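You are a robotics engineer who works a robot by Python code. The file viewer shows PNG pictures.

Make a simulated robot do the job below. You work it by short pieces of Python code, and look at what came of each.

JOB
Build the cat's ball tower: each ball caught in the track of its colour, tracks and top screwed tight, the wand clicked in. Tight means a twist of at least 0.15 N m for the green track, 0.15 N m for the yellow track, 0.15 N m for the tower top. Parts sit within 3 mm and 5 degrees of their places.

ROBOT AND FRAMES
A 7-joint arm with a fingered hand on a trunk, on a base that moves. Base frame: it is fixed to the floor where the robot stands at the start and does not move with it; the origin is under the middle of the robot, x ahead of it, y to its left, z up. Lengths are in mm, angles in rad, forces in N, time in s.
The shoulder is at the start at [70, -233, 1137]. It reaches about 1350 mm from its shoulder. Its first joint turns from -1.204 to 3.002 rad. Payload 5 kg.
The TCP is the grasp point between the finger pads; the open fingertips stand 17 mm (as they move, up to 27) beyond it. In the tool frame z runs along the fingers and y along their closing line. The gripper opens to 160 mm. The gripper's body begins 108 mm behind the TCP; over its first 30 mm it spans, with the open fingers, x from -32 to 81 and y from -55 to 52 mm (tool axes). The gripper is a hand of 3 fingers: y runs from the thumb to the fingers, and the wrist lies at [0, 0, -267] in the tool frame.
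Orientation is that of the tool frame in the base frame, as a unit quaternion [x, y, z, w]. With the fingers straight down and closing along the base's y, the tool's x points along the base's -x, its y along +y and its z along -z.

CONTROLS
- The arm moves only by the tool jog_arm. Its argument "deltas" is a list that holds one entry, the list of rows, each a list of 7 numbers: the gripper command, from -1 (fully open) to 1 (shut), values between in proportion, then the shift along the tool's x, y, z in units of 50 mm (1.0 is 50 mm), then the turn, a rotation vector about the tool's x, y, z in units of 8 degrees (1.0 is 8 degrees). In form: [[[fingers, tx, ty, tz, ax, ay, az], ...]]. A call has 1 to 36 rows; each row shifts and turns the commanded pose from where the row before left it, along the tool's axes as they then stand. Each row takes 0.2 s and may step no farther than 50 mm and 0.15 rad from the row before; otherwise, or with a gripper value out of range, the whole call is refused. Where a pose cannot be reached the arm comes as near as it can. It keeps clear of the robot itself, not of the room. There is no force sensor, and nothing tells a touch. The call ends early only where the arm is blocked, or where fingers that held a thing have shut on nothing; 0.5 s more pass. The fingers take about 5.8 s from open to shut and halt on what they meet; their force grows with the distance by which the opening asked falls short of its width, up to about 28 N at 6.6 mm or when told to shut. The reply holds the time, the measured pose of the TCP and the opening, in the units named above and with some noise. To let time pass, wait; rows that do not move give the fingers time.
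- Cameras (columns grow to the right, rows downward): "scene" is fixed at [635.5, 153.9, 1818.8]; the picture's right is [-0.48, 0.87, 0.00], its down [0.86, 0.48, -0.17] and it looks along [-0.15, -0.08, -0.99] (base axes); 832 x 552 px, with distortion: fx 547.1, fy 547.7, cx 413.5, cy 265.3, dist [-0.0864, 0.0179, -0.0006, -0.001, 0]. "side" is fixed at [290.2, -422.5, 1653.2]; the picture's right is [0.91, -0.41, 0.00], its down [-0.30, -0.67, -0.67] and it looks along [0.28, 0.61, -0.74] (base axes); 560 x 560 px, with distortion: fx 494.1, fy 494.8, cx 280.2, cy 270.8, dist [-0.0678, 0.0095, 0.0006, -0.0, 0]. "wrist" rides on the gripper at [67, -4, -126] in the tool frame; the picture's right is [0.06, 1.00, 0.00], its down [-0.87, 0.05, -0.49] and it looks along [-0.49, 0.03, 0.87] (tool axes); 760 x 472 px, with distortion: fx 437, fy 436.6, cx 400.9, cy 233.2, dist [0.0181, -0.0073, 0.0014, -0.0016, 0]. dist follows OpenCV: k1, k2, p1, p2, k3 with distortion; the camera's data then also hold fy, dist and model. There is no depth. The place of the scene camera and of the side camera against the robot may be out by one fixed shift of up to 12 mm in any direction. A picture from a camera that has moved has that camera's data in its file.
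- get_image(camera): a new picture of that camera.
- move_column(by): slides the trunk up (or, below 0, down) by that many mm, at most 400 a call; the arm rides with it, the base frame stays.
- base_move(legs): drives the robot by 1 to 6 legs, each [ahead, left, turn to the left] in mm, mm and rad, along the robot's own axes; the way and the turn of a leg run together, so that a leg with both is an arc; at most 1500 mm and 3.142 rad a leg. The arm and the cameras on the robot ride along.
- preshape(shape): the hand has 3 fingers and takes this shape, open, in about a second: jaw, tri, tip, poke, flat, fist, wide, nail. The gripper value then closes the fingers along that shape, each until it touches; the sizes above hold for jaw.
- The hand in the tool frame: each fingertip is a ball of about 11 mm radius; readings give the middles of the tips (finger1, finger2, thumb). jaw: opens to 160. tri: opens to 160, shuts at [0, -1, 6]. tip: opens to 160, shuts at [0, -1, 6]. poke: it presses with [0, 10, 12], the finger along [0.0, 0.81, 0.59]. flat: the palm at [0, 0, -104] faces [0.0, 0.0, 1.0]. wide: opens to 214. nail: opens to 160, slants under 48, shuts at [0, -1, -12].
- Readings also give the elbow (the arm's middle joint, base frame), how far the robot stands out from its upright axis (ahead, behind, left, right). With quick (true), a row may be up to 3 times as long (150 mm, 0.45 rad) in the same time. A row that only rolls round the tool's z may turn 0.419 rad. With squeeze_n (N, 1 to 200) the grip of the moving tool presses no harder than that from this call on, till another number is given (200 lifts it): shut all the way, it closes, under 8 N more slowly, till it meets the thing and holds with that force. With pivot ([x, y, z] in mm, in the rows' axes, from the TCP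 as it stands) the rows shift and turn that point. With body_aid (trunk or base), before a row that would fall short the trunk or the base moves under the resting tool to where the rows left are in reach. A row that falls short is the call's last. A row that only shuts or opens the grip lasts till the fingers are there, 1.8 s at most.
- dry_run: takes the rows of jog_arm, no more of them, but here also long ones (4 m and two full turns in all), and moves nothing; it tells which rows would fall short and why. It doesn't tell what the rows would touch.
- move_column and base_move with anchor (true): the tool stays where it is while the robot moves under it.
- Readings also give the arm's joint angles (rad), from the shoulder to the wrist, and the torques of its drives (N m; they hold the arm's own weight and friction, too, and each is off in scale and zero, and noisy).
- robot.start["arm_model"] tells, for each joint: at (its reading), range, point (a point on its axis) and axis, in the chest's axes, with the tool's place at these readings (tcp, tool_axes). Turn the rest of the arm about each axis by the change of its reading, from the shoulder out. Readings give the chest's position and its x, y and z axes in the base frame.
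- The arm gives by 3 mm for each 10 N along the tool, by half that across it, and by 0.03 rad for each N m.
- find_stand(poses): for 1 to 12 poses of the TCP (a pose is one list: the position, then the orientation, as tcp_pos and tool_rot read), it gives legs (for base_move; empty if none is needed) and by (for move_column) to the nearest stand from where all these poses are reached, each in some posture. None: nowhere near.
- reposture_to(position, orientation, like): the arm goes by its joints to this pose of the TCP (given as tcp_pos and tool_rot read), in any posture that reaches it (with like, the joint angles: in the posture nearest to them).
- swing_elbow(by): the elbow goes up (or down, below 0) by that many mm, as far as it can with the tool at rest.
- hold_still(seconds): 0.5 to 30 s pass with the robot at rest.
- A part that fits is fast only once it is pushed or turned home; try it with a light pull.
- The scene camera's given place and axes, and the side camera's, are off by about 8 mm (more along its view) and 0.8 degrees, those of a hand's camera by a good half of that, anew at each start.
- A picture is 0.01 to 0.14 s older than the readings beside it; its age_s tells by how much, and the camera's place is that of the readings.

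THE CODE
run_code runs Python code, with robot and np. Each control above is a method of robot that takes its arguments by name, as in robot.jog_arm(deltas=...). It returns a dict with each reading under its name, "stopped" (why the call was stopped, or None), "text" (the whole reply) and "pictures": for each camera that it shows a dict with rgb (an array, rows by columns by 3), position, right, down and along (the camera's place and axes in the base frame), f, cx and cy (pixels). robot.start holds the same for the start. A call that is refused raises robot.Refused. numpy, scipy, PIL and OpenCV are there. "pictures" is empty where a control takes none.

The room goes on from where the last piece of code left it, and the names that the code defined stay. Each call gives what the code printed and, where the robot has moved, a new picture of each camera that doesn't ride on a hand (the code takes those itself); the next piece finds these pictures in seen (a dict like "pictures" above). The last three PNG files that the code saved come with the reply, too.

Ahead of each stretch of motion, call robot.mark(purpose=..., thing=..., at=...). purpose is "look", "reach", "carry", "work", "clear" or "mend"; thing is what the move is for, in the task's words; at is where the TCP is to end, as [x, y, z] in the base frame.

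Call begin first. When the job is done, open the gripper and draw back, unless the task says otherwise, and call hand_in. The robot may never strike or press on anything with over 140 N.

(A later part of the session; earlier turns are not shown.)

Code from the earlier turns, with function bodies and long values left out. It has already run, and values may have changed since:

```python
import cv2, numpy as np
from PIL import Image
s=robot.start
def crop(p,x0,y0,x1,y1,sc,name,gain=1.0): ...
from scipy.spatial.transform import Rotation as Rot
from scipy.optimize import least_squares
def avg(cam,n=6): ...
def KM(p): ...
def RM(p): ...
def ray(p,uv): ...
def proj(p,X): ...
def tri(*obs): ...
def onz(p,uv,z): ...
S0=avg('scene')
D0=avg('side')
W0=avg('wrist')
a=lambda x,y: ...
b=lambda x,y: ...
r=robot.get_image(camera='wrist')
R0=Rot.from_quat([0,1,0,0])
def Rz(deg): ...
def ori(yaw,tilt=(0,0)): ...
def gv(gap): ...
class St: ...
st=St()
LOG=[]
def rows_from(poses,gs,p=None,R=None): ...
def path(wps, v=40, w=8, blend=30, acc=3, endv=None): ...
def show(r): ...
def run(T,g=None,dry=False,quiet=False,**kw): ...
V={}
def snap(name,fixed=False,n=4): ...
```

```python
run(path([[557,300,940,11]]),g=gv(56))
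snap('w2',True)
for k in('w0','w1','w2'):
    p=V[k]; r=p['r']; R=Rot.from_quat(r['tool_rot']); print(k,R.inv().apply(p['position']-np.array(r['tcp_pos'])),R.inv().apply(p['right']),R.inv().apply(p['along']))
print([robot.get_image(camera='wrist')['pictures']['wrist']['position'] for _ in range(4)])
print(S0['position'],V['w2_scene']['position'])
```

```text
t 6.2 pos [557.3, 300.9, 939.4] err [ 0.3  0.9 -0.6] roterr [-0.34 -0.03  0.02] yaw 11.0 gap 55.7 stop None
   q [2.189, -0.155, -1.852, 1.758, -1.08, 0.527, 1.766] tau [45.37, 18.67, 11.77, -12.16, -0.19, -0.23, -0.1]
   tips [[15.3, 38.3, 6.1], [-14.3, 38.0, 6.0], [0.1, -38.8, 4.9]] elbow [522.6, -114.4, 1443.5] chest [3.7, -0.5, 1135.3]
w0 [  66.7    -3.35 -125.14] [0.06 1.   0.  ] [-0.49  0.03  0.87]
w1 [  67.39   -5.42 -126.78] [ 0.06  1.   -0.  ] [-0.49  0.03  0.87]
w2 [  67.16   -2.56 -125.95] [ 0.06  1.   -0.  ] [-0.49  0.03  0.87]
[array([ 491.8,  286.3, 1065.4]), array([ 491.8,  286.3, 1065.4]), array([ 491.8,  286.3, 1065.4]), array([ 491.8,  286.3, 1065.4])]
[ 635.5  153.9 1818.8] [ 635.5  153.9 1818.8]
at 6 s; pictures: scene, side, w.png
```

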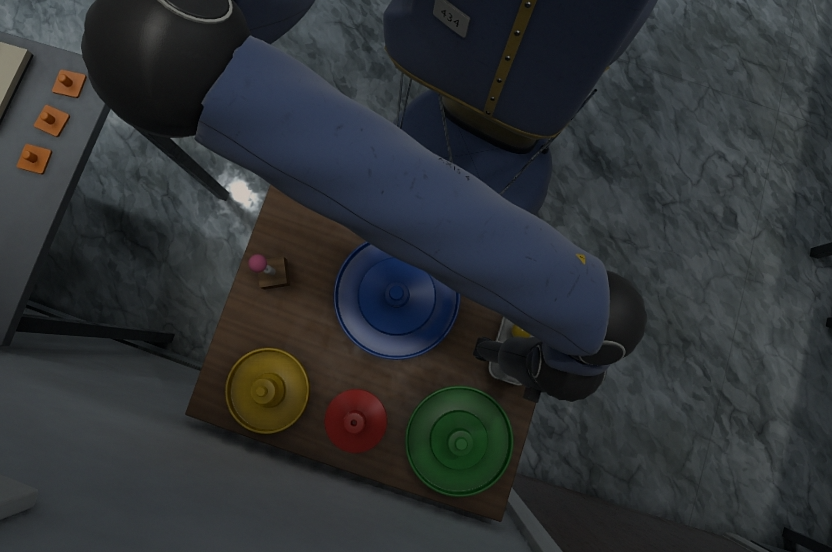

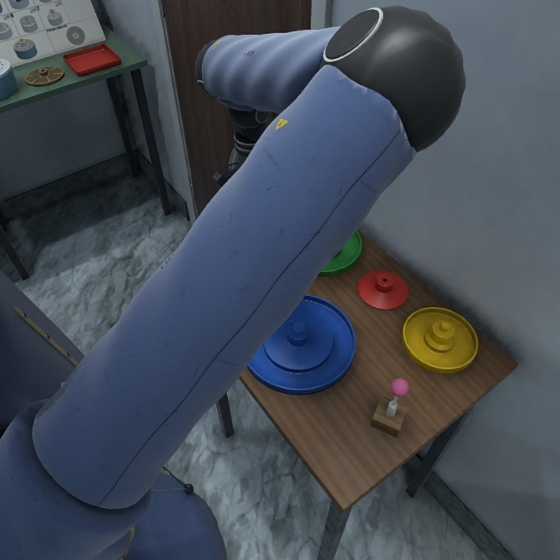

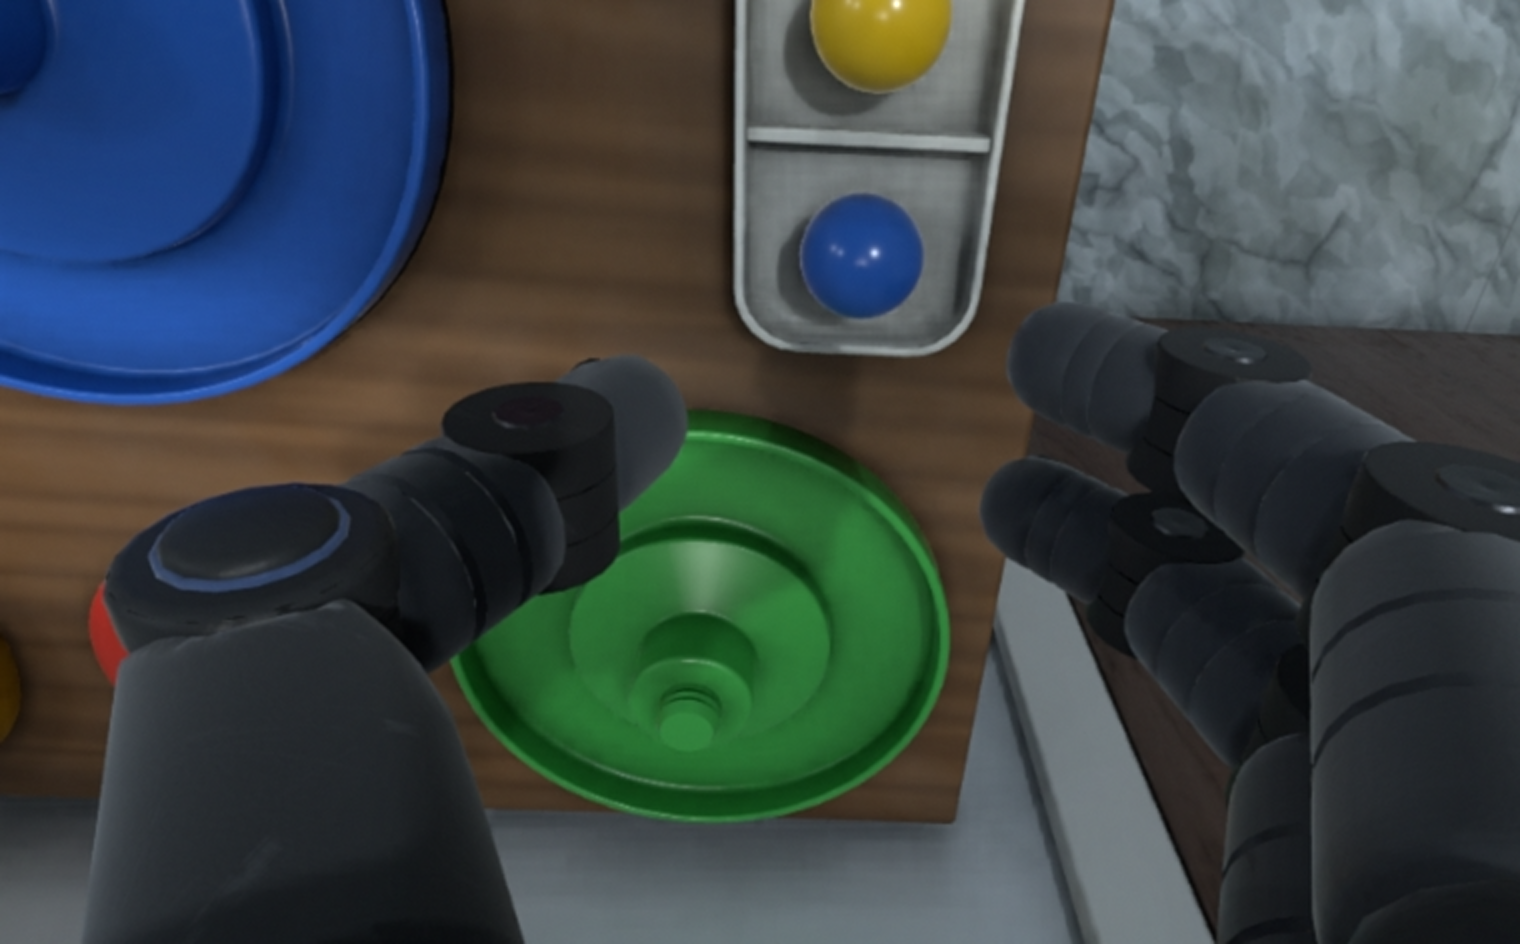

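```python
V['S0']=S0;V['D0']=D0
def kind(k): return 'scene' if k=='S0' or k.endswith('scene') else 'side' if k=='D0' or k.endswith('side') else 'wrist'
# nominal mount
Rm=Rot.from_matrix(np.array([Rot.from_quat(V[k]['r']['tool_rot']).as_matrix().T@RM(V[k]).T for k in('w0','w1','w2')])).mean().as_matrix(); tm=np.array([67.,-3.8,-126.])
def toolpose(p):
    R=RM(p).T@Rm.T; return np.array(p['position'])-R@tm,R
PR={};P={}
def addp(n,v,sg):
    v=np.atleast_1d(np.array(v,float)); P[n]=v.copy(); PR[n]=(v.copy(),np.ones_like(v)*sg)
addp('wrist',np.zeros(6),np.array([3,3,3,.35,.35,.35])); addp('scene',np.zeros(6),np.array([8,8,12,.6,.6,.6])); addp('side',np.zeros(6),np.array([8,8,12,.6,.6,.6]))
def cam(k,Q=None):
    Q=Q or P; p=V[k]; e=Q[kind(k)]; 
    if 'RM' not in p: p['RM']=RM(p)
    R=p['RM'].T; Rn=R@Rot.from_rotvec(np.radians(e[3:])).as_matrix()
    q=dict(p); q['position']=p['position']+R@e[:3]; q['right'],q['down'],q['along']=Rn.T; return q
def cc(x0,y0,sc): return lambda x,y:((x+.5)/sc-.5+x0,(y+.5)/sc-.5+y0)
h=cc(0,0,2); c0=cc(480,0,4); dW=cc(362,370,14); dT=cc(185,238,14); sT=cc(480,270,10); dB=cc(230,285,9); dG=cc(270,205,9)
PT={'bstud':{'S0':a(679,367),'D0':dB(618,378),'w1':h(924,149)},
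'gstud':{'S0':a(874,822),'D0':dG(474,224),'w2':h(686,729)},
'ystud':{'S0':a(271,663),'D0':b(1139,540),'w1':h(541,709)},
'rhole':{'S0':a(551,758),'D0':dG(1034,675),'w1':h(905,666)},
'pink':{'S0':a(263,279),'D0':dW(530,241),'w0':c0(576,400),'w1':h(120,346)},
'gball':{'S0':sT(513,278),'D0':dT(327,598)},'yball':{'S0':sT(418,606),'D0':dT(661,425)},'bball':{'S0':sT(321,939),'D0':dT(984,259),'w2':h(862,257)},
'c1':{'S0':a(1203,322),'D0':b(42,372)},'c2':{'S0':a(994,1055),'D0':b(671,57),'w2':h(955,823)},'c3':{'S0':a(304,39),'D0':(342,509)},'c4':{'S0':a(46,733),'w0':c0(68,1294),'w2_side':(517,364)},
'k1':{'w0':c0(222,276),'w1':h(190,230),'D0':dW(527,853)},'k2':{'w0':c0(441,128),'w1':h(291,158),'D0':dW(143,683),'S0':a(341,261)},'k3':{'w1':h(389,279),'S0':a(351,339)},'k4':{'w0':c0(322,466),'w1':h(290,339),'D0':dW(650,517),'S0':a(270,354)},
'k2b':{'w0':c0(395,117),'w1':h(329,146),'D0':dW(113,775)},'k1b':{'w0':c0(190,260),'D0':dW(487,945)},
'd1':{'w2':h(748,133),'w1':h(1451,175),'S0':sT(180,715)},'d2':{'w2':h(990,144),'S0':sT(540,829),'D0':dT(712,255)}}
for n,o in PT.items(): addp(n,tri(*[(V[k],uv) for k,uv in o.items()])[0],100)
addp('zt',815,100)
EXTRA=[lambda Q:np.array([Q[n][2]-Q['zt'][0] for n in('c1','c2','c3','c4','k2b','k1b')])/.3]
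EDG={}
def resid(Q,detail=False):
    C={}; out={}
    def gc(k):
        if k not in C: C[k]=cam(k,Q)
        return C[k]
    for n,o in PT.items():
        for k,uv in o.items(): out[n,k]=(proj(gc(k),Q[n])[0]-uv)/.5
    for key,(k,fn,uv,sg) in EDG.items(): out[key]=fn(gc(k),Q,uv)/sg
    for i,f in enumerate(EXTRA): out['x',i]=f(Q)
    for n,(m,sg) in PR.items(): out['pr',n]=(Q[n]-m)/sg
    return out if detail else np.concatenate(list(out.values()))
def solve(names=None):
    names=names or list(P); idx=np.r_[0,np.cumsum([len(P[n]) for n in names])]
    def un(x):
        Q=dict(P); Q.update({n:x[idx[i]:idx[i+1]] for i,n in enumerate(names)}); return Q
    r=least_squares(lambda x:resid(un(x)),np.concatenate([P[n] for n in names]),loss='soft_l1',f_scale=2,max_nfev=25,x_scale='jac')
    P.update(un(r.x)); sd=np.sqrt(np.diag(np.linalg.inv(r.jac.T@r.jac))); return {n:sd[idx[i]:idx[i+1]] for i,n in enumerate(names)}
SD=solve()
for n in P: print(n,P[n],SD[n])
for k,v in resid(P,True).items():
    if np.abs(v).max()>1.5: print(k,v)
for k in('w0','w1','w2'):
    t,R=toolpose(V[k]); print(k,t,V[k]['r']['tcp_pos']); print((proj(cam(k),t+np.array(V[k]['r']['fingertips'])@R.T)+.5)*2-.5)
```

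```text
wrist [ -2.19   2.26 -10.3   -0.11   0.18   0.34] [2.91 2.95 5.75 0.18 0.22 0.08]
scene [ 3.77  4.6   9.19  0.19  0.15 -0.49] [4.67 5.4  4.95 0.28 0.23 0.11]
side [-1.1   6.55  6.45 -0.22 -0.23  0.1 ] [4.1  4.51 5.   0.19 0.18 0.15]
bstud [548.37  77.36 858.83] [3.9  3.15 5.74]
gstud [717.51 300.52 858.83] [4.24 3.31 5.54]
ystud [810.13 -38.82 861.15] [4.37 3.47 5.58]
rhole [779.23 124.49 839.6 ] [4.36 3.43 5.65]
pink [ 625.4  -140.04  922.42] [3.94 3.25 5.44]
gball [432.94 293.24 824.82] [3.86 3.23 6.01]
yball [493.86 305.71 824.96] [3.93 3.29 6.02]
bball [554.56 318.15 824.82] [3.94 3.16 5.87]
c1 [356.94 344.1  801.28] [3.85 3.2  5.63]
c2 [806.36 437.07 801.34] [4.6  3.59 5.63]
c3 [ 476.87 -242.1   801.29] [3.91 3.34 5.63]
c4 [ 926.18 -150.57  801.23] [4.7  3.73 5.63]
k1 [ 622.65 -174.62  828.9 ] [4.02 3.35 5.53]
k2 [ 591.29 -135.96  828.82] [3.98 3.31 5.54]
k3 [ 628.71 -103.89  833.13] [4.13 3.45 6.08]
k4 [ 660.53 -144.13  829.7 ] [4.08 3.39 5.53]
k2b [ 591.62 -134.67  801.  ] [4.01 3.35 5.62]
k1b [ 622.84 -174.42  801.32] [4.06 3.35 5.63]
d1 [531.25 278.74 816.61] [3.89 3.13 5.71]
d2 [517.   345.32 816.49] [3.86 3.18 6.06]
zt [801.29] [5.63]
('c4', 'w0') [1.73 0.03]
('c4', 'w2_side') [1.81 0.04]
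('k2b', 'w0') [1.52 0.68]
('k2b', 'w1') [ 2.62 -0.29]
('d1', 'w2') [-0.26  1.8 ]
('d1', 'w1') [-0.04 -4.16]
('pr', 'wrist') [-0.73  0.75 -3.43 -0.31  0.53  0.96]
w0 [ 637.71 -288.05 1084.24] [637.2, -288.1, 1085.0]
[[1320.17  366.51]
 [1268.48  506.2 ]
 [ 282.83  390.95]]
w1 [ 575.13   42.31 1015.55] [575.5, 43.5, 1014.8]
[[1034.19  348.38]
 [1003.66  493.65]
 [ 591.79  408.51]]
w2 [556.81 302.   939.28] [557.3, 300.9, 939.4]
[[1034.19  348.38]
 [1003.66  493.65]
 [ 591.79  408.51]]
at 6 s; pictures: none, as the robot has not moved
```

```python
def overlay(k,curves,box,sc,name,gain=1.5,pts=None):
    x0,y0,x1,y1=box; im=np.clip(cv2.resize(V[k]['rgb'][y0:y1,x0:x1].astype(np.float32)*gain,None,fx=sc,fy=sc,interpolation=cv2.INTER_CUBIC),0,255).astype(np.uint8).copy()
    for uv in curves:
        for u in uv:
            if np.abs(u).max()<5000: cv2.circle(im,(int(round((u[0]-x0+.5)*sc-.5)),int(round((u[1]-y0+.5)*sc-.5))),1,(255,255,255),-1)
    for uv in (pts or []):
        for u in uv: cv2.circle(im,(int(round((u[0]-x0+.5)*sc-.5)),int(round((u[1]-y0+.5)*sc-.5))),2,(255,0,255),-1)
    Image.fromarray(im).save(name)
def sph_outline(c,X,r,n=60):
    d=np.array(X)-c['position']; L=np.linalg.norm(d); d/=L; u=np.cross(c['down'],d); u/=np.linalg.norm(u); v=np.cross(d,u); al=np.arcsin(r/L); th=np.linspace(0,2*np.pi,n,endpoint=False)
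    return proj(c,c['position']+100*(np.cos(al)*d+np.sin(al)*(np.outer(np.cos(th),u)+np.outer(np.sin(th),v))))
for k,nm,box in(('w1','a.png',(240,130,620,320)),('w0','b.png',(60,130,760,320))):
    t,R=toolpose(V[k]); overlay(k,[sph_outline(V[k],t+R@np.array(f),11) for f in V[k]['r']['fingertips']],box,4 if k=='w1' else 2.4,nm,2.2)
```

```text
at 6 s; pictures: a.png, b.png
```

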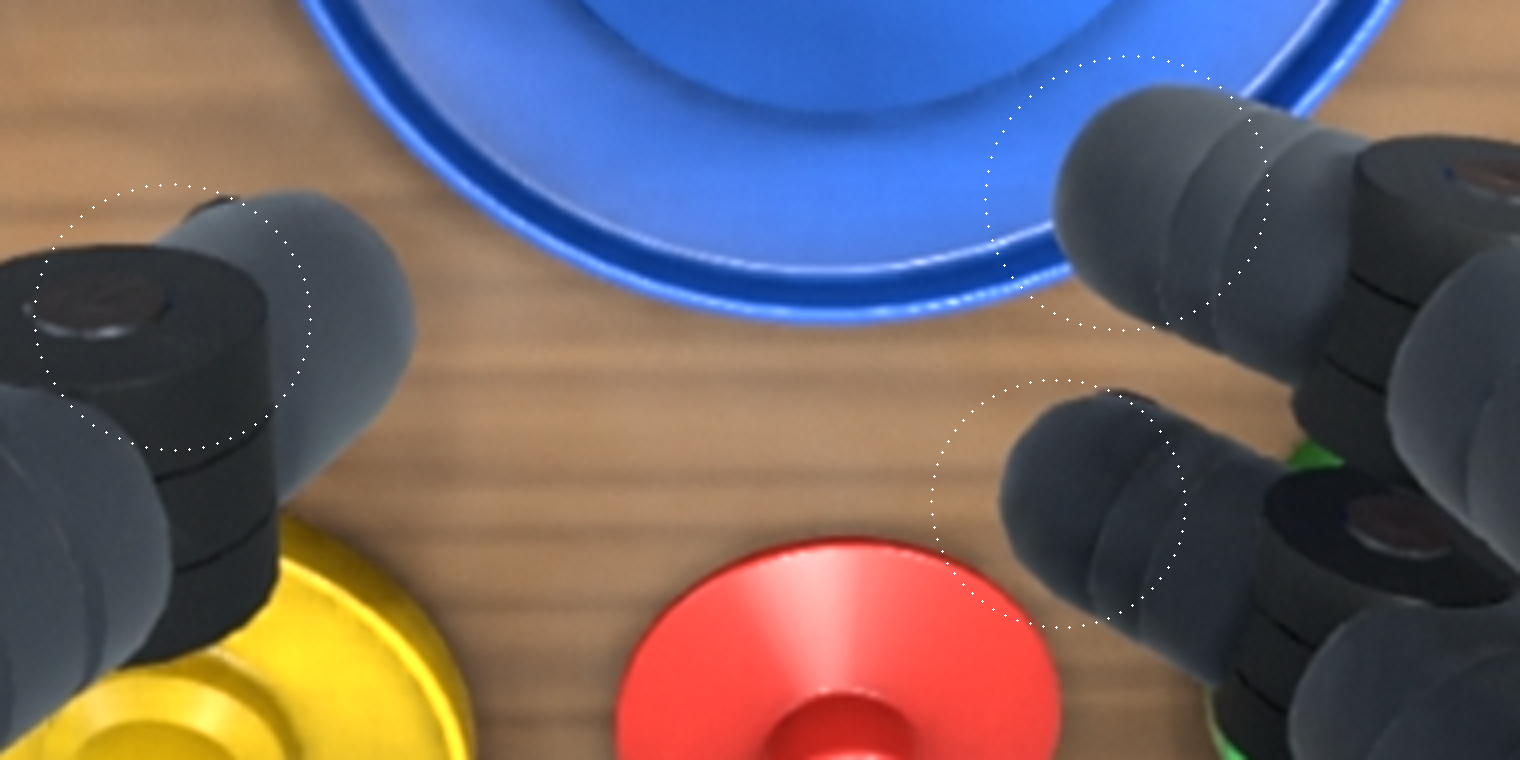

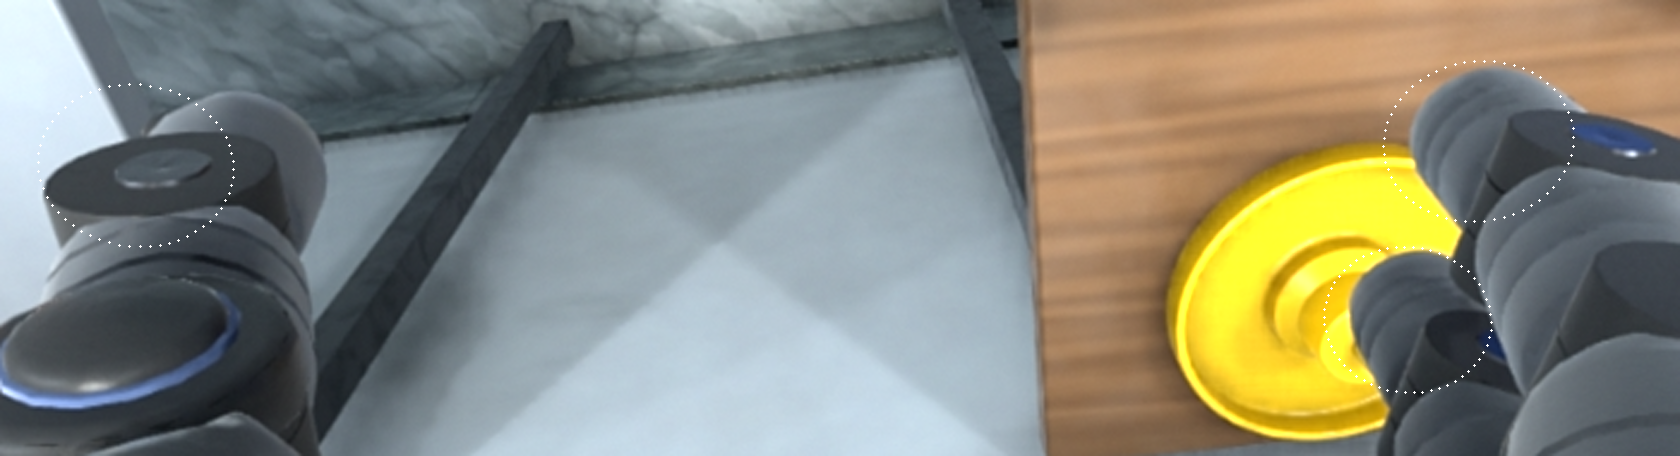

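```python
from scipy.ndimage import map_coordinates, gaussian_filter1d
def refine(k,uv,nrm,w=2.5,thr=3,chan=None,sign=0):
    im=V[k]['rgb'].astype(np.float32); ts=np.arange(-w-1.5,w+1.51,.125); out=[]
    for u,n in zip(uv,nrm):
        if not(3<u[0]<im.shape[1]-4 and 3<u[1]<im.shape[0]-4): continue
        n=n/np.linalg.norm(n); tg=np.array([-n[1],n[0]]); pr=0
        for o in(-1,0,1):
            q=u+np.outer(ts,n)+o*tg*.8; pr=pr+np.stack([map_coordinates(im[...,c],[q[:,1],q[:,0]],order=1,mode='nearest') for c in range(3)],1)/3
        g=gaussian_filter1d(pr,4,axis=0,order=1)*8
        if chan is not None: m=g@np.array(chan); m=m*sign if sign else np.abs(m)
        elif sign: m=sign*g.sum(1)/1.73
        else: m=np.linalg.norm(g,axis=1)
        mm=np.where(np.abs(ts)<=w,m,-1e9); i=mm.argmax()
        if m[i]>thr and abs(ts[i])<w-.1: out.append(u+n*ts[i])
    return np.array(out).reshape(-1,2)
def rays(c,uv):
    n=cv2.undistortPoints(np.array(uv,float).reshape(-1,1,2),KM(c),np.array(c['dist'],float))[:,0]
    d=np.c_[n,np.ones(len(n))]@np.array([c['right'],c['down'],c['along']]); return d/np.linalg.norm(d,axis=1)[:,None]
def sph_res(c,X,r,uv):
    d=X-c['position']; L=np.linalg.norm(d); return (np.arccos(np.clip(rays(c,uv)@d/L,-1,1))-np.arcsin(r/L))*c['f']
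ca=cc(240,130,4); cb=cc(60,130,2.4)
TIP={('w1',0):([ca(*u) for u in[(1180,86),(1140,90),(1100,112),(1070,150),(1056,200),(1062,245),(1085,282),(1120,311)]],ca(1175,205)),
('w1',1):([ca(*u) for u in[(1090,396),(1050,410),(1018,442),(1001,490),(1008,540),(1035,577),(1060,597)]],ca(1110,500)),
('w1',2):([ca(*u) for u in[(260,195),(300,192),(345,205),(385,240),(408,285),(413,330),(402,375),(378,412)]],ca(290,315)),
('w0',0):([cb(*u) for u in[(1500,68),(1470,70),(1440,85),(1420,108),(1411,140),(1418,170)]],cb(1490,140)),
('w0',1):([cb(*u) for u in[(1425,252),(1395,255),(1368,271),(1352,300),(1352,330)]],cb(1420,315)),
('w0',2):([cb(*u) for u in[(205,95),(240,91),(275,101),(305,125),(323,160),(325,190)]],cb(238,170))}
addp('rtip',[10.3,10.8],1.)
for (k,i),(uv,c) in TIP.items():
    uv=np.array(uv); e=refine(k,uv,uv-np.array(c),w=1.5,thr=1); t,R=toolpose(V[k]); X=t+R@np.array(V[k]['r']['fingertips'][i]); n='tip%s%d'%(k,i); addp(n,[0,0,0],.3)
    EDG[n]=(k,(lambda c,Q,uv,X=X,i=i,n=n:sph_res(c,X+Q[n],Q['rtip'][i//2],uv)),e,.5)
del PT['d1']['w1']
def rob(r,c=2.): return np.sign(r)*c*np.sqrt(2*(np.sqrt(1+(r/c)**2)-1))
def solve(names=None,it=20):
    names=names or list(P); idx=np.r_[0,np.cumsum([len(P[n]) for n in names])]
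    def un(x):
        Q=dict(P); Q.update({n:x[idx[i]:idx[i+1]] for i,n in enumerate(names)}); return Q
    def f(x): return np.concatenate([v if k[0] in('pr','x') and isinstance(k,tuple) else rob(v) for k,v in resid(un(x),True).items()])
    def J(x):
        f0=f(x); return np.stack([(f(x+1e-3*e)-f0)/1e-3 for e in np.eye(len(x))],1)
    r=least_squares(f,np.concatenate([P[n] for n in names]),jac=J,max_nfev=it,x_scale='jac',ftol=1e-5)
    P.update(un(r.x)); sd=np.sqrt(np.diag(np.linalg.inv(r.jac.T@r.jac))); return {n:sd[idx[i]:idx[i+1]] for i,n in enumerate(names)}
SD=solve()
for n in P: print(n,P[n],SD[n])
for k,v in resid(P,True).items():
    if np.abs(v).max()>1.5: print(k,v)
```

```text
wrist [-6.   -0.33 -9.28 -0.17 -0.46  0.31] [0.6  0.44 0.41 0.16 0.18 0.06]
scene [-1.47  3.04  9.17  0.29  0.08 -0.29] [3.86 4.3  1.72 0.26 0.22 0.08]
side [-2.12  8.78 -0.08 -0.46  0.01  0.2 ] [2.93 3.26 2.1  0.17 0.16 0.14]
bstud [548.24  70.19 856.43] [0.63 0.6  1.99]
gstud [718.67 293.21 856.3 ] [1.1  0.5  1.06]
ystud [810.53 -47.53 859.38] [1.21 0.83 1.21]
rhole [780.04 116.25 836.64] [1.21 0.79 1.4 ]
pink [ 624.81 -148.1   920.68] [0.52 0.72 0.53]
gball [433.1  286.79 821.62] [0.96 1.19 2.48]
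yball [494.3  299.09 821.71] [0.97 1.19 2.47]
bball [555.19 311.48 821.32] [0.71 0.5  2.03]
c1 [357.05 337.87 798.37] [1.07 1.1  0.77]
c2 [808.29 429.22 798.44] [1.26 0.85 0.76]
c3 [ 475.31 -250.69  798.42] [1.06 1.21 0.77]
c4 [ 926.29 -160.54  798.34] [1.47 1.17 0.76]
k1 [ 621.92 -183.33  827.57] [0.76 0.92 0.73]
k2 [ 590.82 -144.52  826.64] [0.74 0.89 0.69]
k3 [ 628.19 -112.11  831.48] [1.15 1.29 2.57]
k4 [ 660.07 -152.96  827.99] [0.79 0.92 0.73]
k2b [ 591.23 -144.25  798.55] [0.8  0.96 0.69]
k1b [ 622.54 -182.89  798.42] [0.88 0.96 0.77]
d1 [531.56 271.79 810.45] [0.74 0.44 3.54]
d2 [517.57 338.83 812.89] [0.55 0.7  2.46]
zt [798.42] [0.71]
rtip [10.19 11.57] [0.11 0.14]
tipw10 [ 0.1  -0.22 -0.06] [0.18 0.18 0.28]
tipw11 [ 0.48 -0.05  0.26] [0.21 0.18 0.27]
tipw12 [-0.09 -0.25 -0.05] [0.2  0.21 0.28]
tipw00 [-0.49  0.23 -0.03] [0.19 0.23 0.27]
tipw01 [ 0.29 -0.05  0.13] [0.21 0.23 0.26]
tipw02 [-0.17  0.47 -0.32] [0.21 0.26 0.28]
('c4', 'w0') [1.56 0.39]
tipw00 [ 0.49  0.87  0.3  -1.68  0.42 -0.41]
('pr', 'wrist') [-2.   -0.11 -3.09 -0.49 -1.3   0.89]
('pr', 'tipw11') [ 1.59 -0.16  0.86]
('pr', 'tipw00') [-1.65  0.76 -0.09]
('pr', 'tipw02') [-0.56  1.58 -1.07]
at 6 s; pictures: none, as the robot has not moved
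```

```python
for n,v in dict(B=P['bstud'][:2],G=P['gstud'][:2],Y=P['ystud'][:2],Rd=P['rhole'][:2],Wd=P['pink'][:2]).items(): addp(n,v,50)
CI={'Brim':('B',114,20),'Bcone':('B',70,13),'Bhub':('B',21,48),'Bhub0':('B',21,27),'Bstud':('B',12,58),'Bbot':('B',114,0),'Bfl':('B',110,4),
'Grim':('G',98,20),'Gcone':('G',53,13),'Ghub':('G',21,48),'Ghub0':('G',21,27),'Gstud':('G',10,58),'Gbot':('G',98,0),
'Yrim':('Y',76,20),'Ycone':('Y',31,13),'Yhub':('Y',21,48),'Yhub0':('Y',21,20),'Ystud':('Y',8,58),'Ybot':('Y',76,0),
'Rrim':('Rd',58,3),'Rhub':('Rd',20,38),'Rhub0':('Rd',20,18),'Rhole':('Rd',4.5,38),'Wtop':('Wd',8,58),'Wbot':('Wd',8,29)}
for n,(c,r,z) in CI.items(): addp(n,[r,z],8)
def circ(n,th,Q=None,cen=None):
    Q=Q or P; c=np.r_[Q[CI[n][0]],Q['zt']] if cen is None else cen; r,z=Q[n]; th=np.radians(th)
    return np.stack([c[0]+r*np.cos(th),c[1]+r*np.sin(th),c[2]+z+0*th],1)
def allc(k): return [proj(cam(k),circ(n,np.arange(0,360,3 if P[n][0]>25 else 15))) for n in CI]
overlay('w1',allc('w1'),(80,0,640,400),3,'a.png'); overlay('w2',allc('w2'),(0,0,540,420),3,'b.png'); overlay('D0',allc('D0'),(230,205,490,440),6,'c.png')
```

```text
at 6 s; pictures: a.png, b.png, c.png
```

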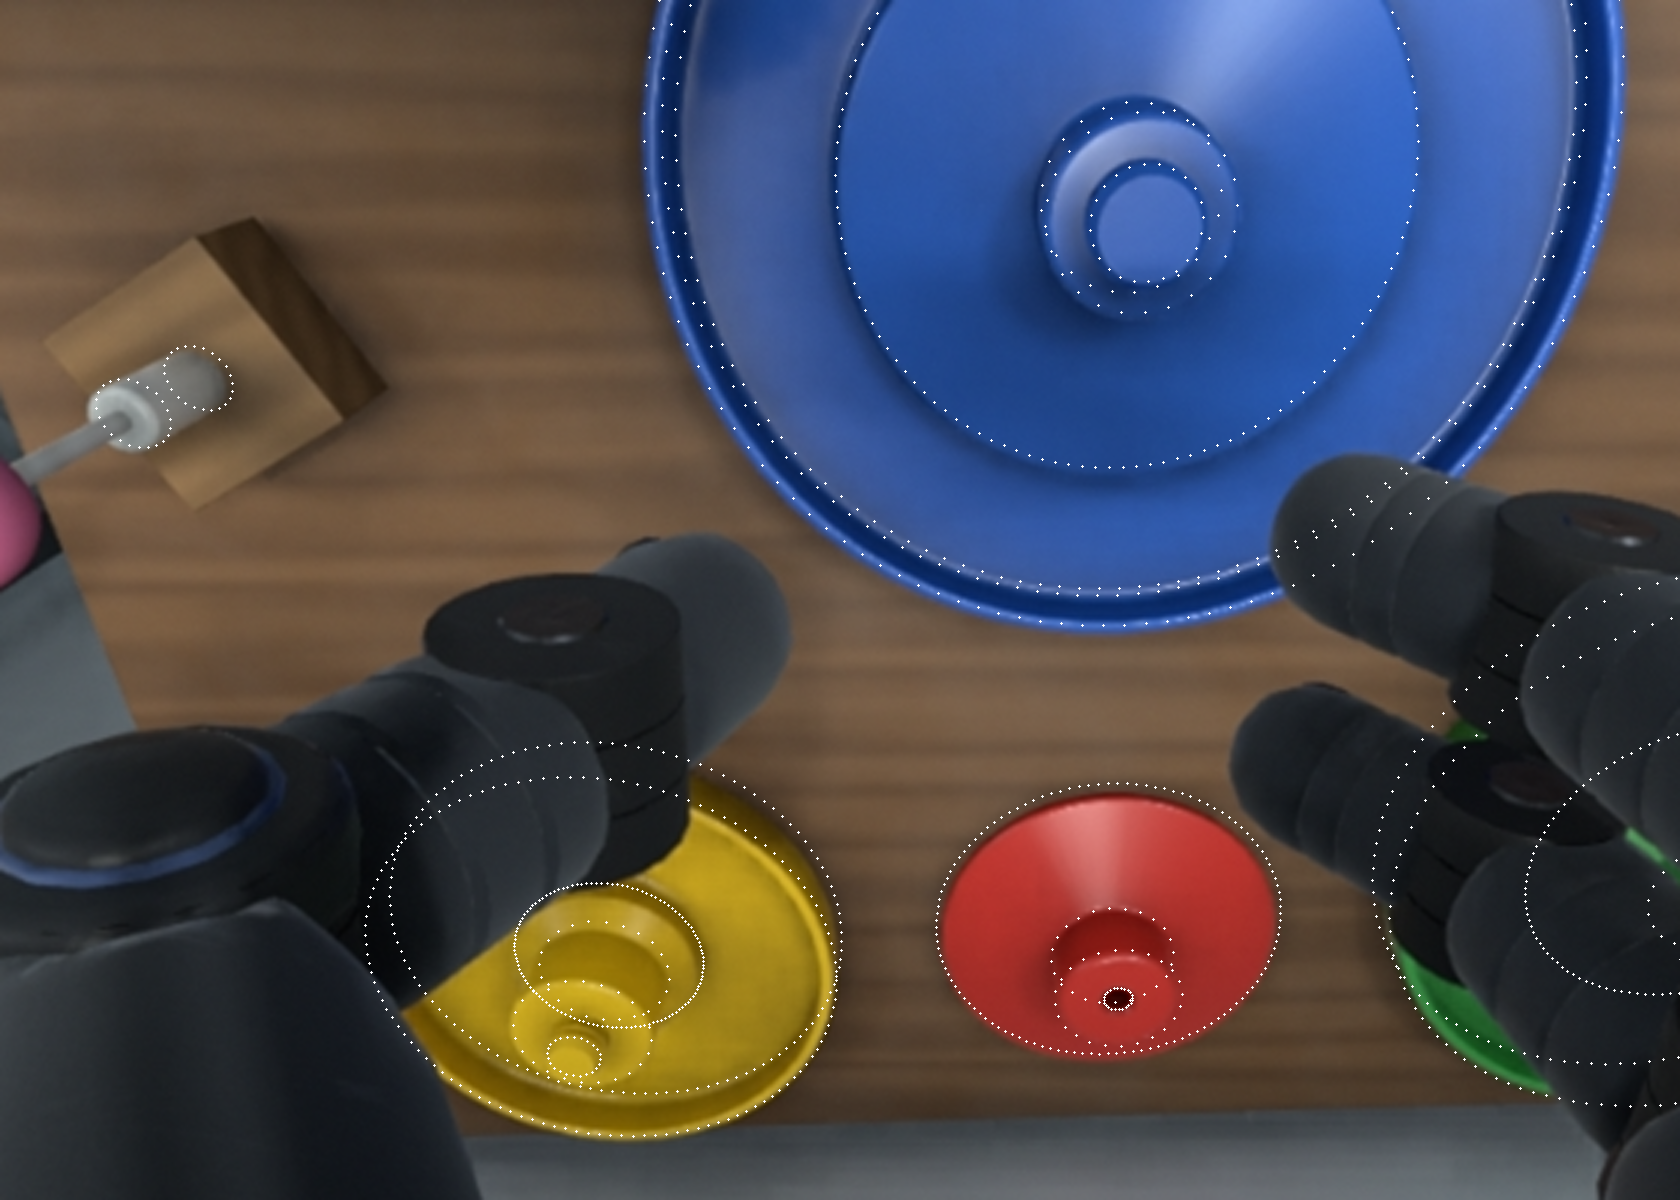

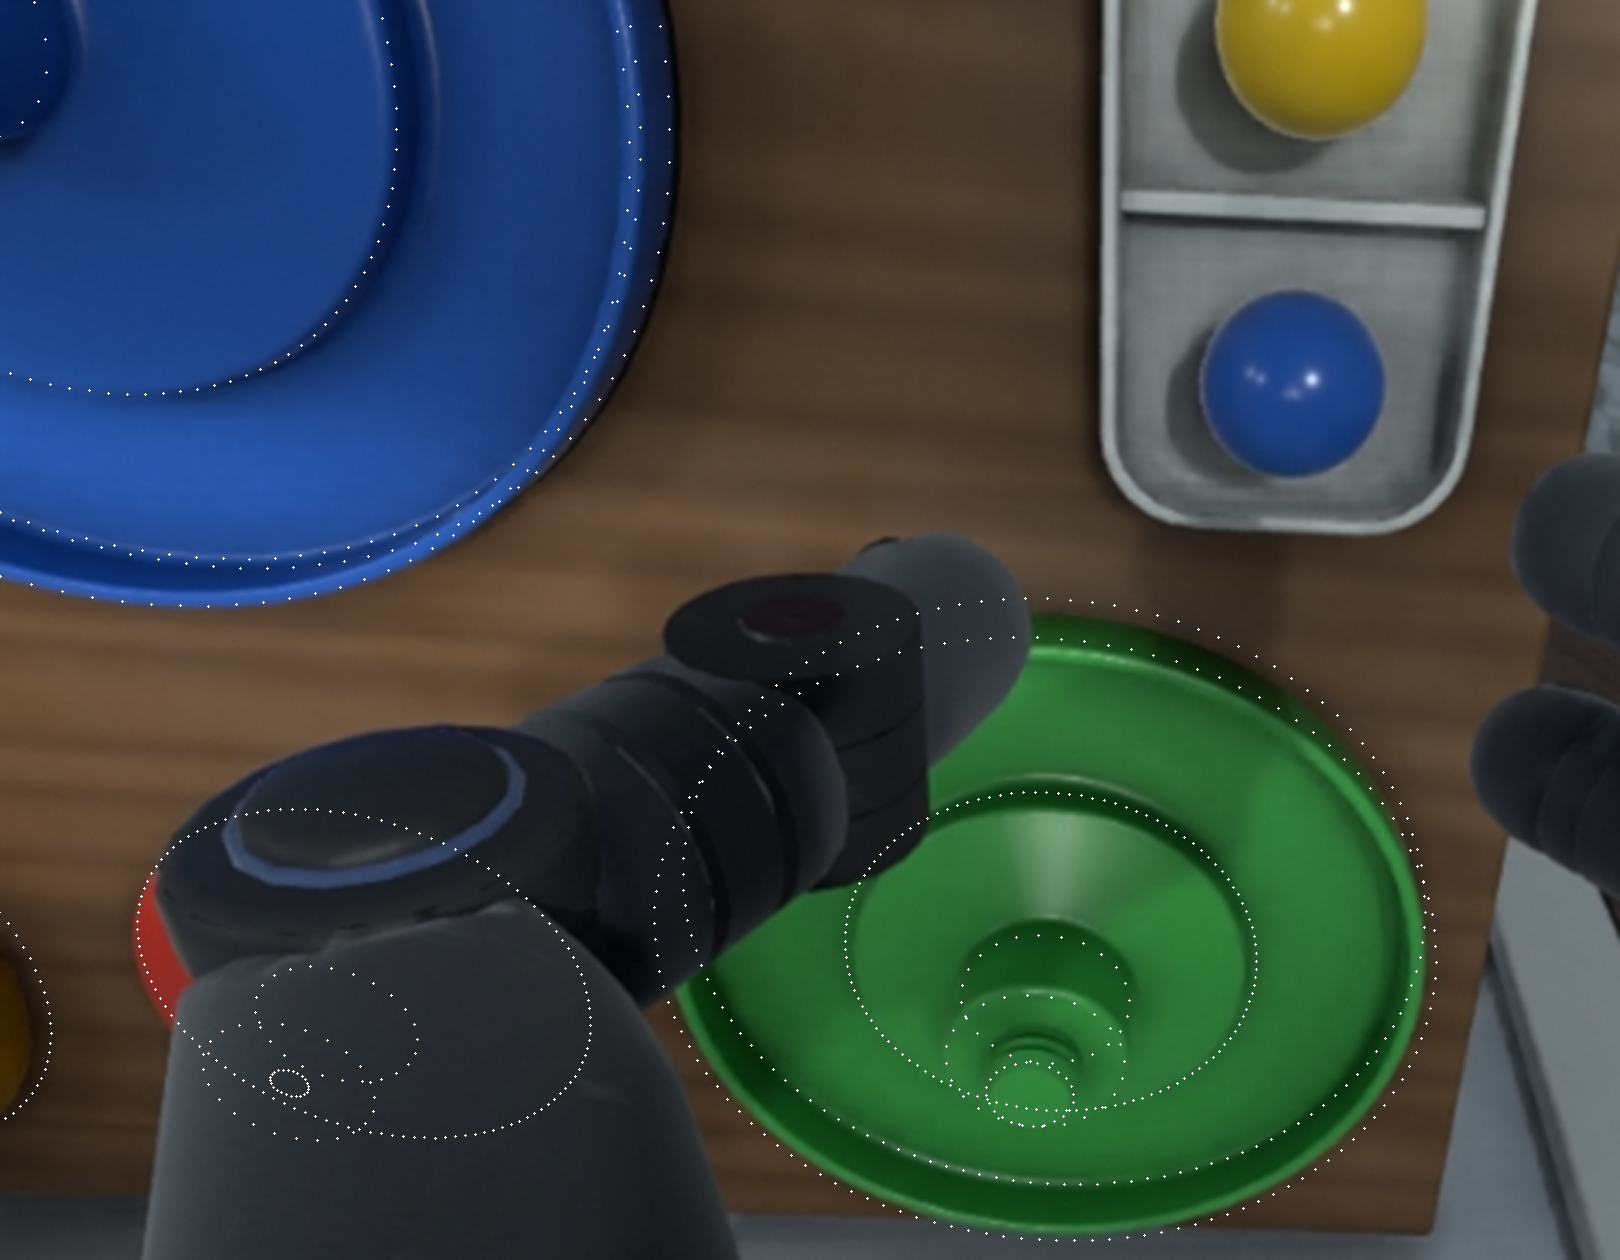

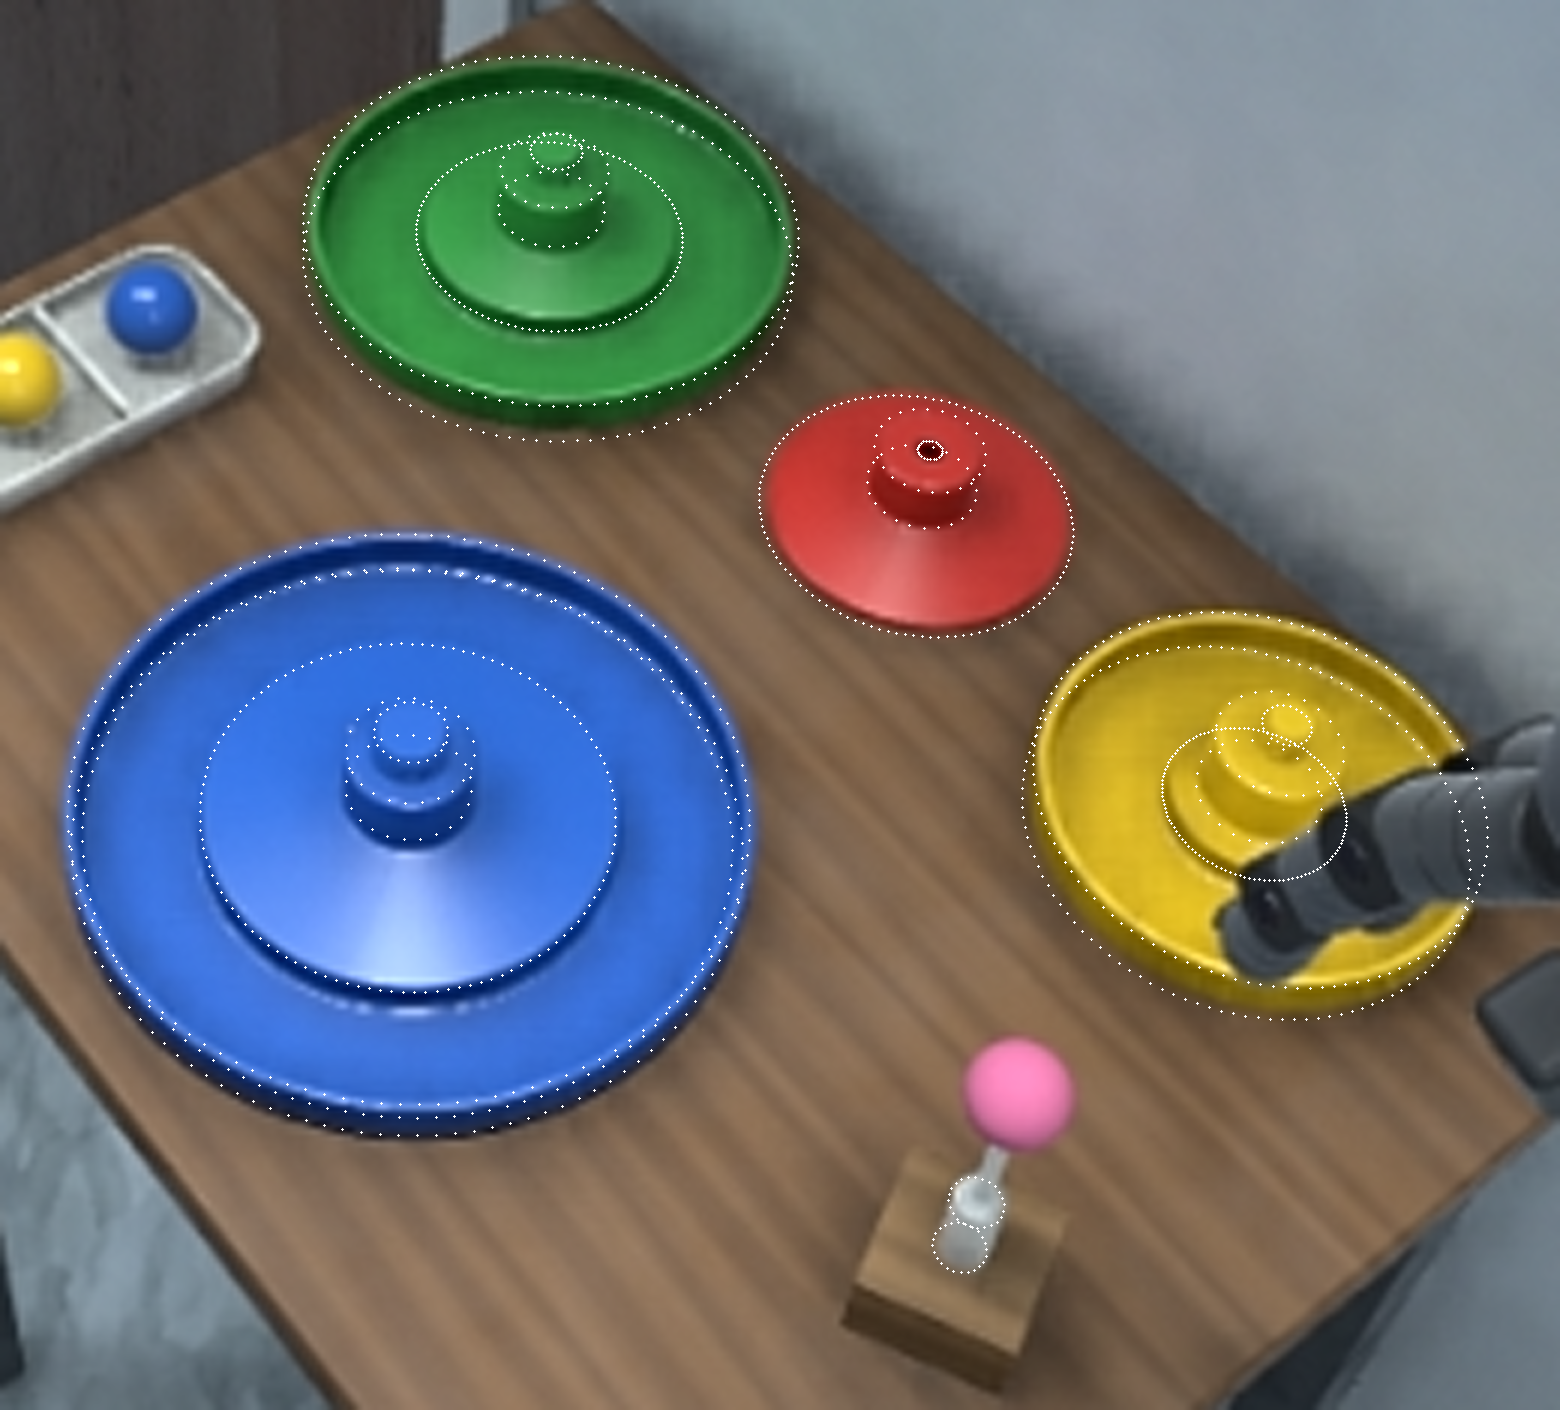

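```python
def circ_res(c,cen,r,uv,ax=None):
    ax=np.array([0,0,1.]) if ax is None else ax
    d=rays(c,uv); X=c['position']+d*(((cen-c['position'])@ax)/(d@ax))[:,None]; v=X-cen; v/=np.linalg.norm(v,axis=1)[:,None]
    Y=cen+r*v; u0=proj(c,Y); tg=proj(c,Y+np.cross(ax,v)*.05)-u0; tg/=np.linalg.norm(tg,axis=1)[:,None]; e=uv-u0
    return e[:,0]*tg[:,1]-e[:,1]*tg[:,0]
def handmask(k):
    if 'hm' not in V[k]:
        im=cv2.GaussianBlur(V[k]['rgb'].astype(np.float32),(0,0),1); mx=im.max(2); mn=im.min(2)
        m=((mx-mn)<np.maximum(7,.27*mx))&(im[...,2]>=im[...,0]-2)&(mx<90); m=cv2.morphologyEx(m.astype(np.uint8),cv2.MORPH_OPEN,np.ones((7,7),np.uint8))
        V[k]['hm']=cv2.dilate(m,np.ones((11,11),np.uint8))>0
    return V[k]['hm']
def vis(k,uv):
    m=handmask(k); u=np.round(uv).astype(int); ok=(u[:,0]>3)&(u[:,1]>3)&(u[:,0]<m.shape[1]-4)&(u[:,1]<m.shape[0]-4); ok[ok]=~m[u[ok,1],u[ok,0]]; return ok
def circ_pts(k,cen,r,side,n=40,ax=None,w=2,rng=None,mask=True,**kw):
    c=cam(k); th=np.linspace(0,2*np.pi,n,endpoint=False) if rng is None else np.radians(np.linspace(*rng,n)); v=np.c_[np.cos(th),np.sin(th),0*th]
    if ax is not None: v=v-np.outer(v@ax,ax); v/=np.linalg.norm(v,axis=1)[:,None]
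    X=cen+r*v; d=c['position']-X; dot=(d*v).sum(1)/np.linalg.norm(d,axis=1)
    ok={'far':dot<-.01,'near':dot>.08,'all':dot>-9}[side]&((X-c['position'])@c['along']>20); uv=proj(c,X); tg=proj(c,X+np.cross([0,0,1.],v)*.05)-uv; nr=np.c_[tg[:,1],-tg[:,0]]; nr*=np.sign(((proj(c,X+v*.05)-uv)*nr).sum(1))[:,None]
    if mask: ok&=vis(k,uv)
    return refine(k,uv[ok],nr[ok],w=w,**kw)
def addcirc(k,n,side,N=40,sg=.6,cenf=None,**kw):
    cenf=cenf or (lambda Q:np.r_[Q[CI[n][0]],Q['zt']])
    e=circ_pts(k,cenf(P)+[0,0,P[n][1]],P[n][0],side,N,**kw)
    if len(e)>2: EDG[k+n]=(k,lambda c,Q,uv:circ_res(c,cenf(Q)+[0,0,Q[n][1]],Q[n][0],uv),e,sg)
def addsph(k,n,rn,N=16,w=2):
    uv=sph_outline(cam(k),P[n],P[rn][0],N); e=refine(k,uv,uv-uv.mean(0),w=w)
    if len(e)>2: EDG[k+n]=(k,lambda c,Q,uv:sph_res(c,Q[n],Q[rn][0],uv),e,.5)
addp('rball',17.5,2); addp('rpink',16,2)
P['Grim'][:]=96,21.5;P['Gbot'][:]=96,4;P['Gcone'][:]=51,16;P['Rrim'][:]=57,6;P['Ybot'][:]=76,4;P['Yrim'][:]=76,21.5;P['Brim'][:]=116,20;P['Bbot'][:]=116,0;P['Ghub0'][:]=21,24;P['Bhub0'][:]=21,23;P['B'][0]+=.7
CI['Rbot']=('Rd',57,4); addp('Rbot',[57,4],8)
for it in range(2):
    for k in('S0','D0','w0','w1','w2','w2_side'):
        for c in 'BGYR':
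            if k=='w2_side' and c!='Y' or k=='D0' and c=='Y' or k=='w0' and c in 'GR': continue
            addcirc(k,c+'rim','far'); addcirc(k,c+'bot','near')
    for k,cs in dict(w1='BYR',w2='G',D0='BGR',w2_side='Y').items():
        for c in cs:
            addcirc(k,c+'hub','near',24,sign=-1,w=2); addcirc(k,c+'hub0','near',24,sign=1,w=2)
            if c!='R': addcirc(k,c+'cone','near',24,sign=-1)
    addcirc('w2','Bcone','near',40,sign=-1,w=3); addcirc('w1','Bstud','all',20,sign=-1,w=3,thr=1);addcirc('w2','Gstud','all',20,sign=-1,thr=1);addcirc('w1','Ystud','all',20,sign=-1,thr=1);addcirc('w1','Rhole','all',12,sign=1)
    for k in('w0','w1'): addcirc(k,'Wtop','far',20,sign=-1); addcirc(k,'Wbot','near',20,sign=-1)
    for n,ks in dict(bball=['S0','D0','w2'],yball=['S0','D0','w2'],gball=['S0','D0'],pink=['S0','D0','w0','w1']).items():
        for k in ks: addsph(k,n,'rpink' if n=='pink' else 'rball'); 
        PT.pop(n,None)
    addsph('w1','bball','rball')
    SD=solve(it=6)
for n in P:
    if n[:3]!='tip':print(n,P[n],SD[n])
print({k:(len(v),round(float(np.sqrt((v**2).mean())),2)) for k,v in resid(P,True).items() if k in EDG})
```

```text
wrist [-6.66  0.76 -9.18  0.23 -0.25  0.35] [0.24 0.3  0.4  0.1  0.05 0.03]
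scene [-4.17  3.96  6.77  0.42  0.29 -0.42] [2.89 3.   0.84 0.18 0.16 0.05]
side [ 1.99  4.63 -0.8  -0.64 -0.26  0.61] [1.63 1.67 0.88 0.09 0.09 0.08]
bstud [546.91  70.26 857.97] [0.48 0.46 1.84]
gstud [717.55 293.48 855.6 ] [0.86 0.41 1.  ]
ystud [810.02 -47.19 856.91] [0.95 0.51 1.12]
rhole [779.2  116.92 834.68] [0.94 0.58 1.31]
pink [ 624.06 -147.79  920.8 ] [0.34 0.29 0.43]
gball [431.76 286.89 824.83] [0.43 0.5  1.14]
yball [493.18 298.68 825.22] [0.31 0.26 0.94]
bball [554.12 311.18 822.1 ] [0.32 0.25 0.64]
c1 [354.93 339.45 798.2 ] [0.87 0.93 0.73]
c2 [806.21 429.31 798.06] [0.9  0.66 0.71]
c3 [ 473.63 -250.14  798.2 ] [0.88 0.79 0.73]
c4 [ 923.43 -160.41  798.04] [1.11 0.66 0.72]
k1 [ 620.36 -182.47  827.36] [0.56 0.41 0.69]
k2 [ 589.22 -143.72  827.02] [0.51 0.38 0.68]
k3 [ 627.23 -112.01  830.15] [0.98 1.08 2.53]
k4 [ 658.49 -152.16  827.67] [0.56 0.41 0.71]
k2b [ 589.4  -143.39  798.39] [0.55 0.43 0.66]
k1b [ 620.52 -182.05  798.18] [0.63 0.55 0.73]
d1 [529.99 272.   814.97] [0.58 0.34 3.23]
d2 [516.31 338.34 815.94] [0.42 0.61 2.1 ]
zt [798.18] [0.67]
rtip [10.2  11.56] [0.11 0.14]
B [547.9   70.84] [0.38 0.27]
G [717.95 293.48] [0.43 0.27]
Y [810.82 -47.46] [0.54 0.34]
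Rd [779.41 116.73] [0.5  0.36]
Wd [ 623.81 -147.84] [0.44 0.32]
Brim [113.73  21.  ] [0.21 0.79]
Bcone [69.57 15.2 ] [0.45 1.17]
Bhub [19.59 42.7 ] [0.28 1.31]
Bhub0 [22.93 24.13] [0.29 1.33]
Bstud [10.97 61.32] [0.09 1.07]
Bbot [114.15  -3.87] [0.44 1.32]
Bfl [110.   4.] [8. 8.]
Grim [94.27 19.29] [0.23 0.7 ]
Gcone [50.08 15.28] [0.55 1.16]
Ghub [21.66 45.04] [0.41 0.86]
Ghub0 [22.5  22.57] [0.4  0.93]
Gstud [ 9.1  58.15] [0.11 0.61]
Gbot [95.47  2.34] [0.42 1.09]
Yrim [74.63 19.33] [0.25 0.84]
Ycone [29.9  14.92] [0.59 1.19]
Yhub [21.5  44.73] [0.43 0.91]
Yhub0 [22.36 22.27] [0.49 1.02]
Ystud [ 7.67 53.58] [0.21 0.69]
Ybot [73.06 -2.29] [0.38 1.  ]
Rrim [55.71  6.02] [0.19 0.69]
Rhub [17.8  35.26] [0.41 0.93]
Rhub0 [19.64 16.19] [0.44 0.99]
Rhole [ 4.32 36.05] [0.19 0.68]
Wtop [ 7.37 61.22] [0.16 0.85]
Wbot [ 7.47 31.03] [0.29 0.97]
rball [17.64] [0.06]
rpink [14.62] [0.07]
Rbot [55.52  5.6 ] [0.38 0.97]
{'tipw10': (8, 0.65), 'tipw11': (7, 0.6), 'tipw12': (8, 0.83), 'tipw00': (6, 0.86), 'tipw01': (5, 0.42), 'tipw02': (6, 0.92), 'S0Brim': (30, 1.39), 'S0Grim': (24, 1.2), 'S0Yrim': (24, 1.01), 'S0Ybot': (12, 0.69), 'S0Rrim': (24, 0.39), 'S0Rbot': (4, 0.15), 'D0Brim': (23, 1.87), 'D0Bbot': (13, 1.02), 'D0Grim': (14, 1.2), 'D0Gbot': (12, 0.99), 'D0Rrim': (21, 0.24), 'D0Rbot': (18, 0.13), 'w0Yrim': (4, 0.99), 'w0Ybot': (13, 0.86), 'w1Brim': (21, 1.65), 'w1Grim': (4, 2.16), 'w1Yrim': (8, 0.4), 'w1Ybot': (4, 0.93), 'w1Rrim': (23, 0.23), 'w1Rbot': (13, 0.19), 'w2Bbot': (5, 1.81), 'w2Grim': (15, 1.07), 'w2Gbot': (8, 0.46), 'w2Rrim': (5, 0.94), 'w2_sideYrim': (12, 0.46), 'w2_sideYbot': (12, 0.89), 'w1Bhub': (6, 0.28), 'w1Yhub': (11, 0.32), 'w1Yhub0': (11, 0.18), 'w1Rhub': (11, 0.73), 'w1Rhub0': (11, 0.42), 'w2Gcone': (7, 0.71), 'D0Bhub': (11, 0.53), 'D0Bhub0': (11, 0.24), 'D0Bcone':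 (10, 0.33), 'D0Ghub': (11, 1.0), 'D0Ghub0': (11, 0.75), 'D0Gcone': (11, 0.66), 'D0Rhub': (11, 0.34), 'D0Rhub0': (11, 0.19), 'w2_sideYhub': (10, 0.44), 'w2_sideYhub0': (10, 0.22), 'w2_sideYcone': (10, 0.3), 'w2Bcone': (7, 2.0), 'w1Bstud': (20, 0.2), 'w2Gstud': (20, 0.34), 'w1Ystud': (12, 1.09), 'w1Rhole': (12, 0.18), 'w0Wtop': (9, 0.84), 'w0Wbot': (9, 0.15), 'w1Wtop': (4, 0.4), 'S0bball': (16, 0.67), 'D0bball': (13, 1.1), 'w2bball': (16, 0.99), 'S0yball': (16, 0.55), 'D0yball': (13, 0.61), 'w2yball': (9, 0.65), 'S0gball': (16, 0.17), 'D0gball': (13, 0.87), 'S0pink': (15, 1.49), 'D0pink': (16, 1.36), 'w1pink': (15, 1.02), 'w1bball': (5, 1.71), 'w0Bbot': (6, 1.27), 'w2Brim': (5, 1.54), 'w1Bhub0': (5, 0.39), 'w1Ycone': (6, 0.2), 'w2Ghub': (10, 0.75), 'w2Ghub0': (9, 0.47), 'w1Wbot': (8, 0.89), 'w0pink': (13, 0.96)}
at 6 s; pictures: none, as the robot has not moved
```

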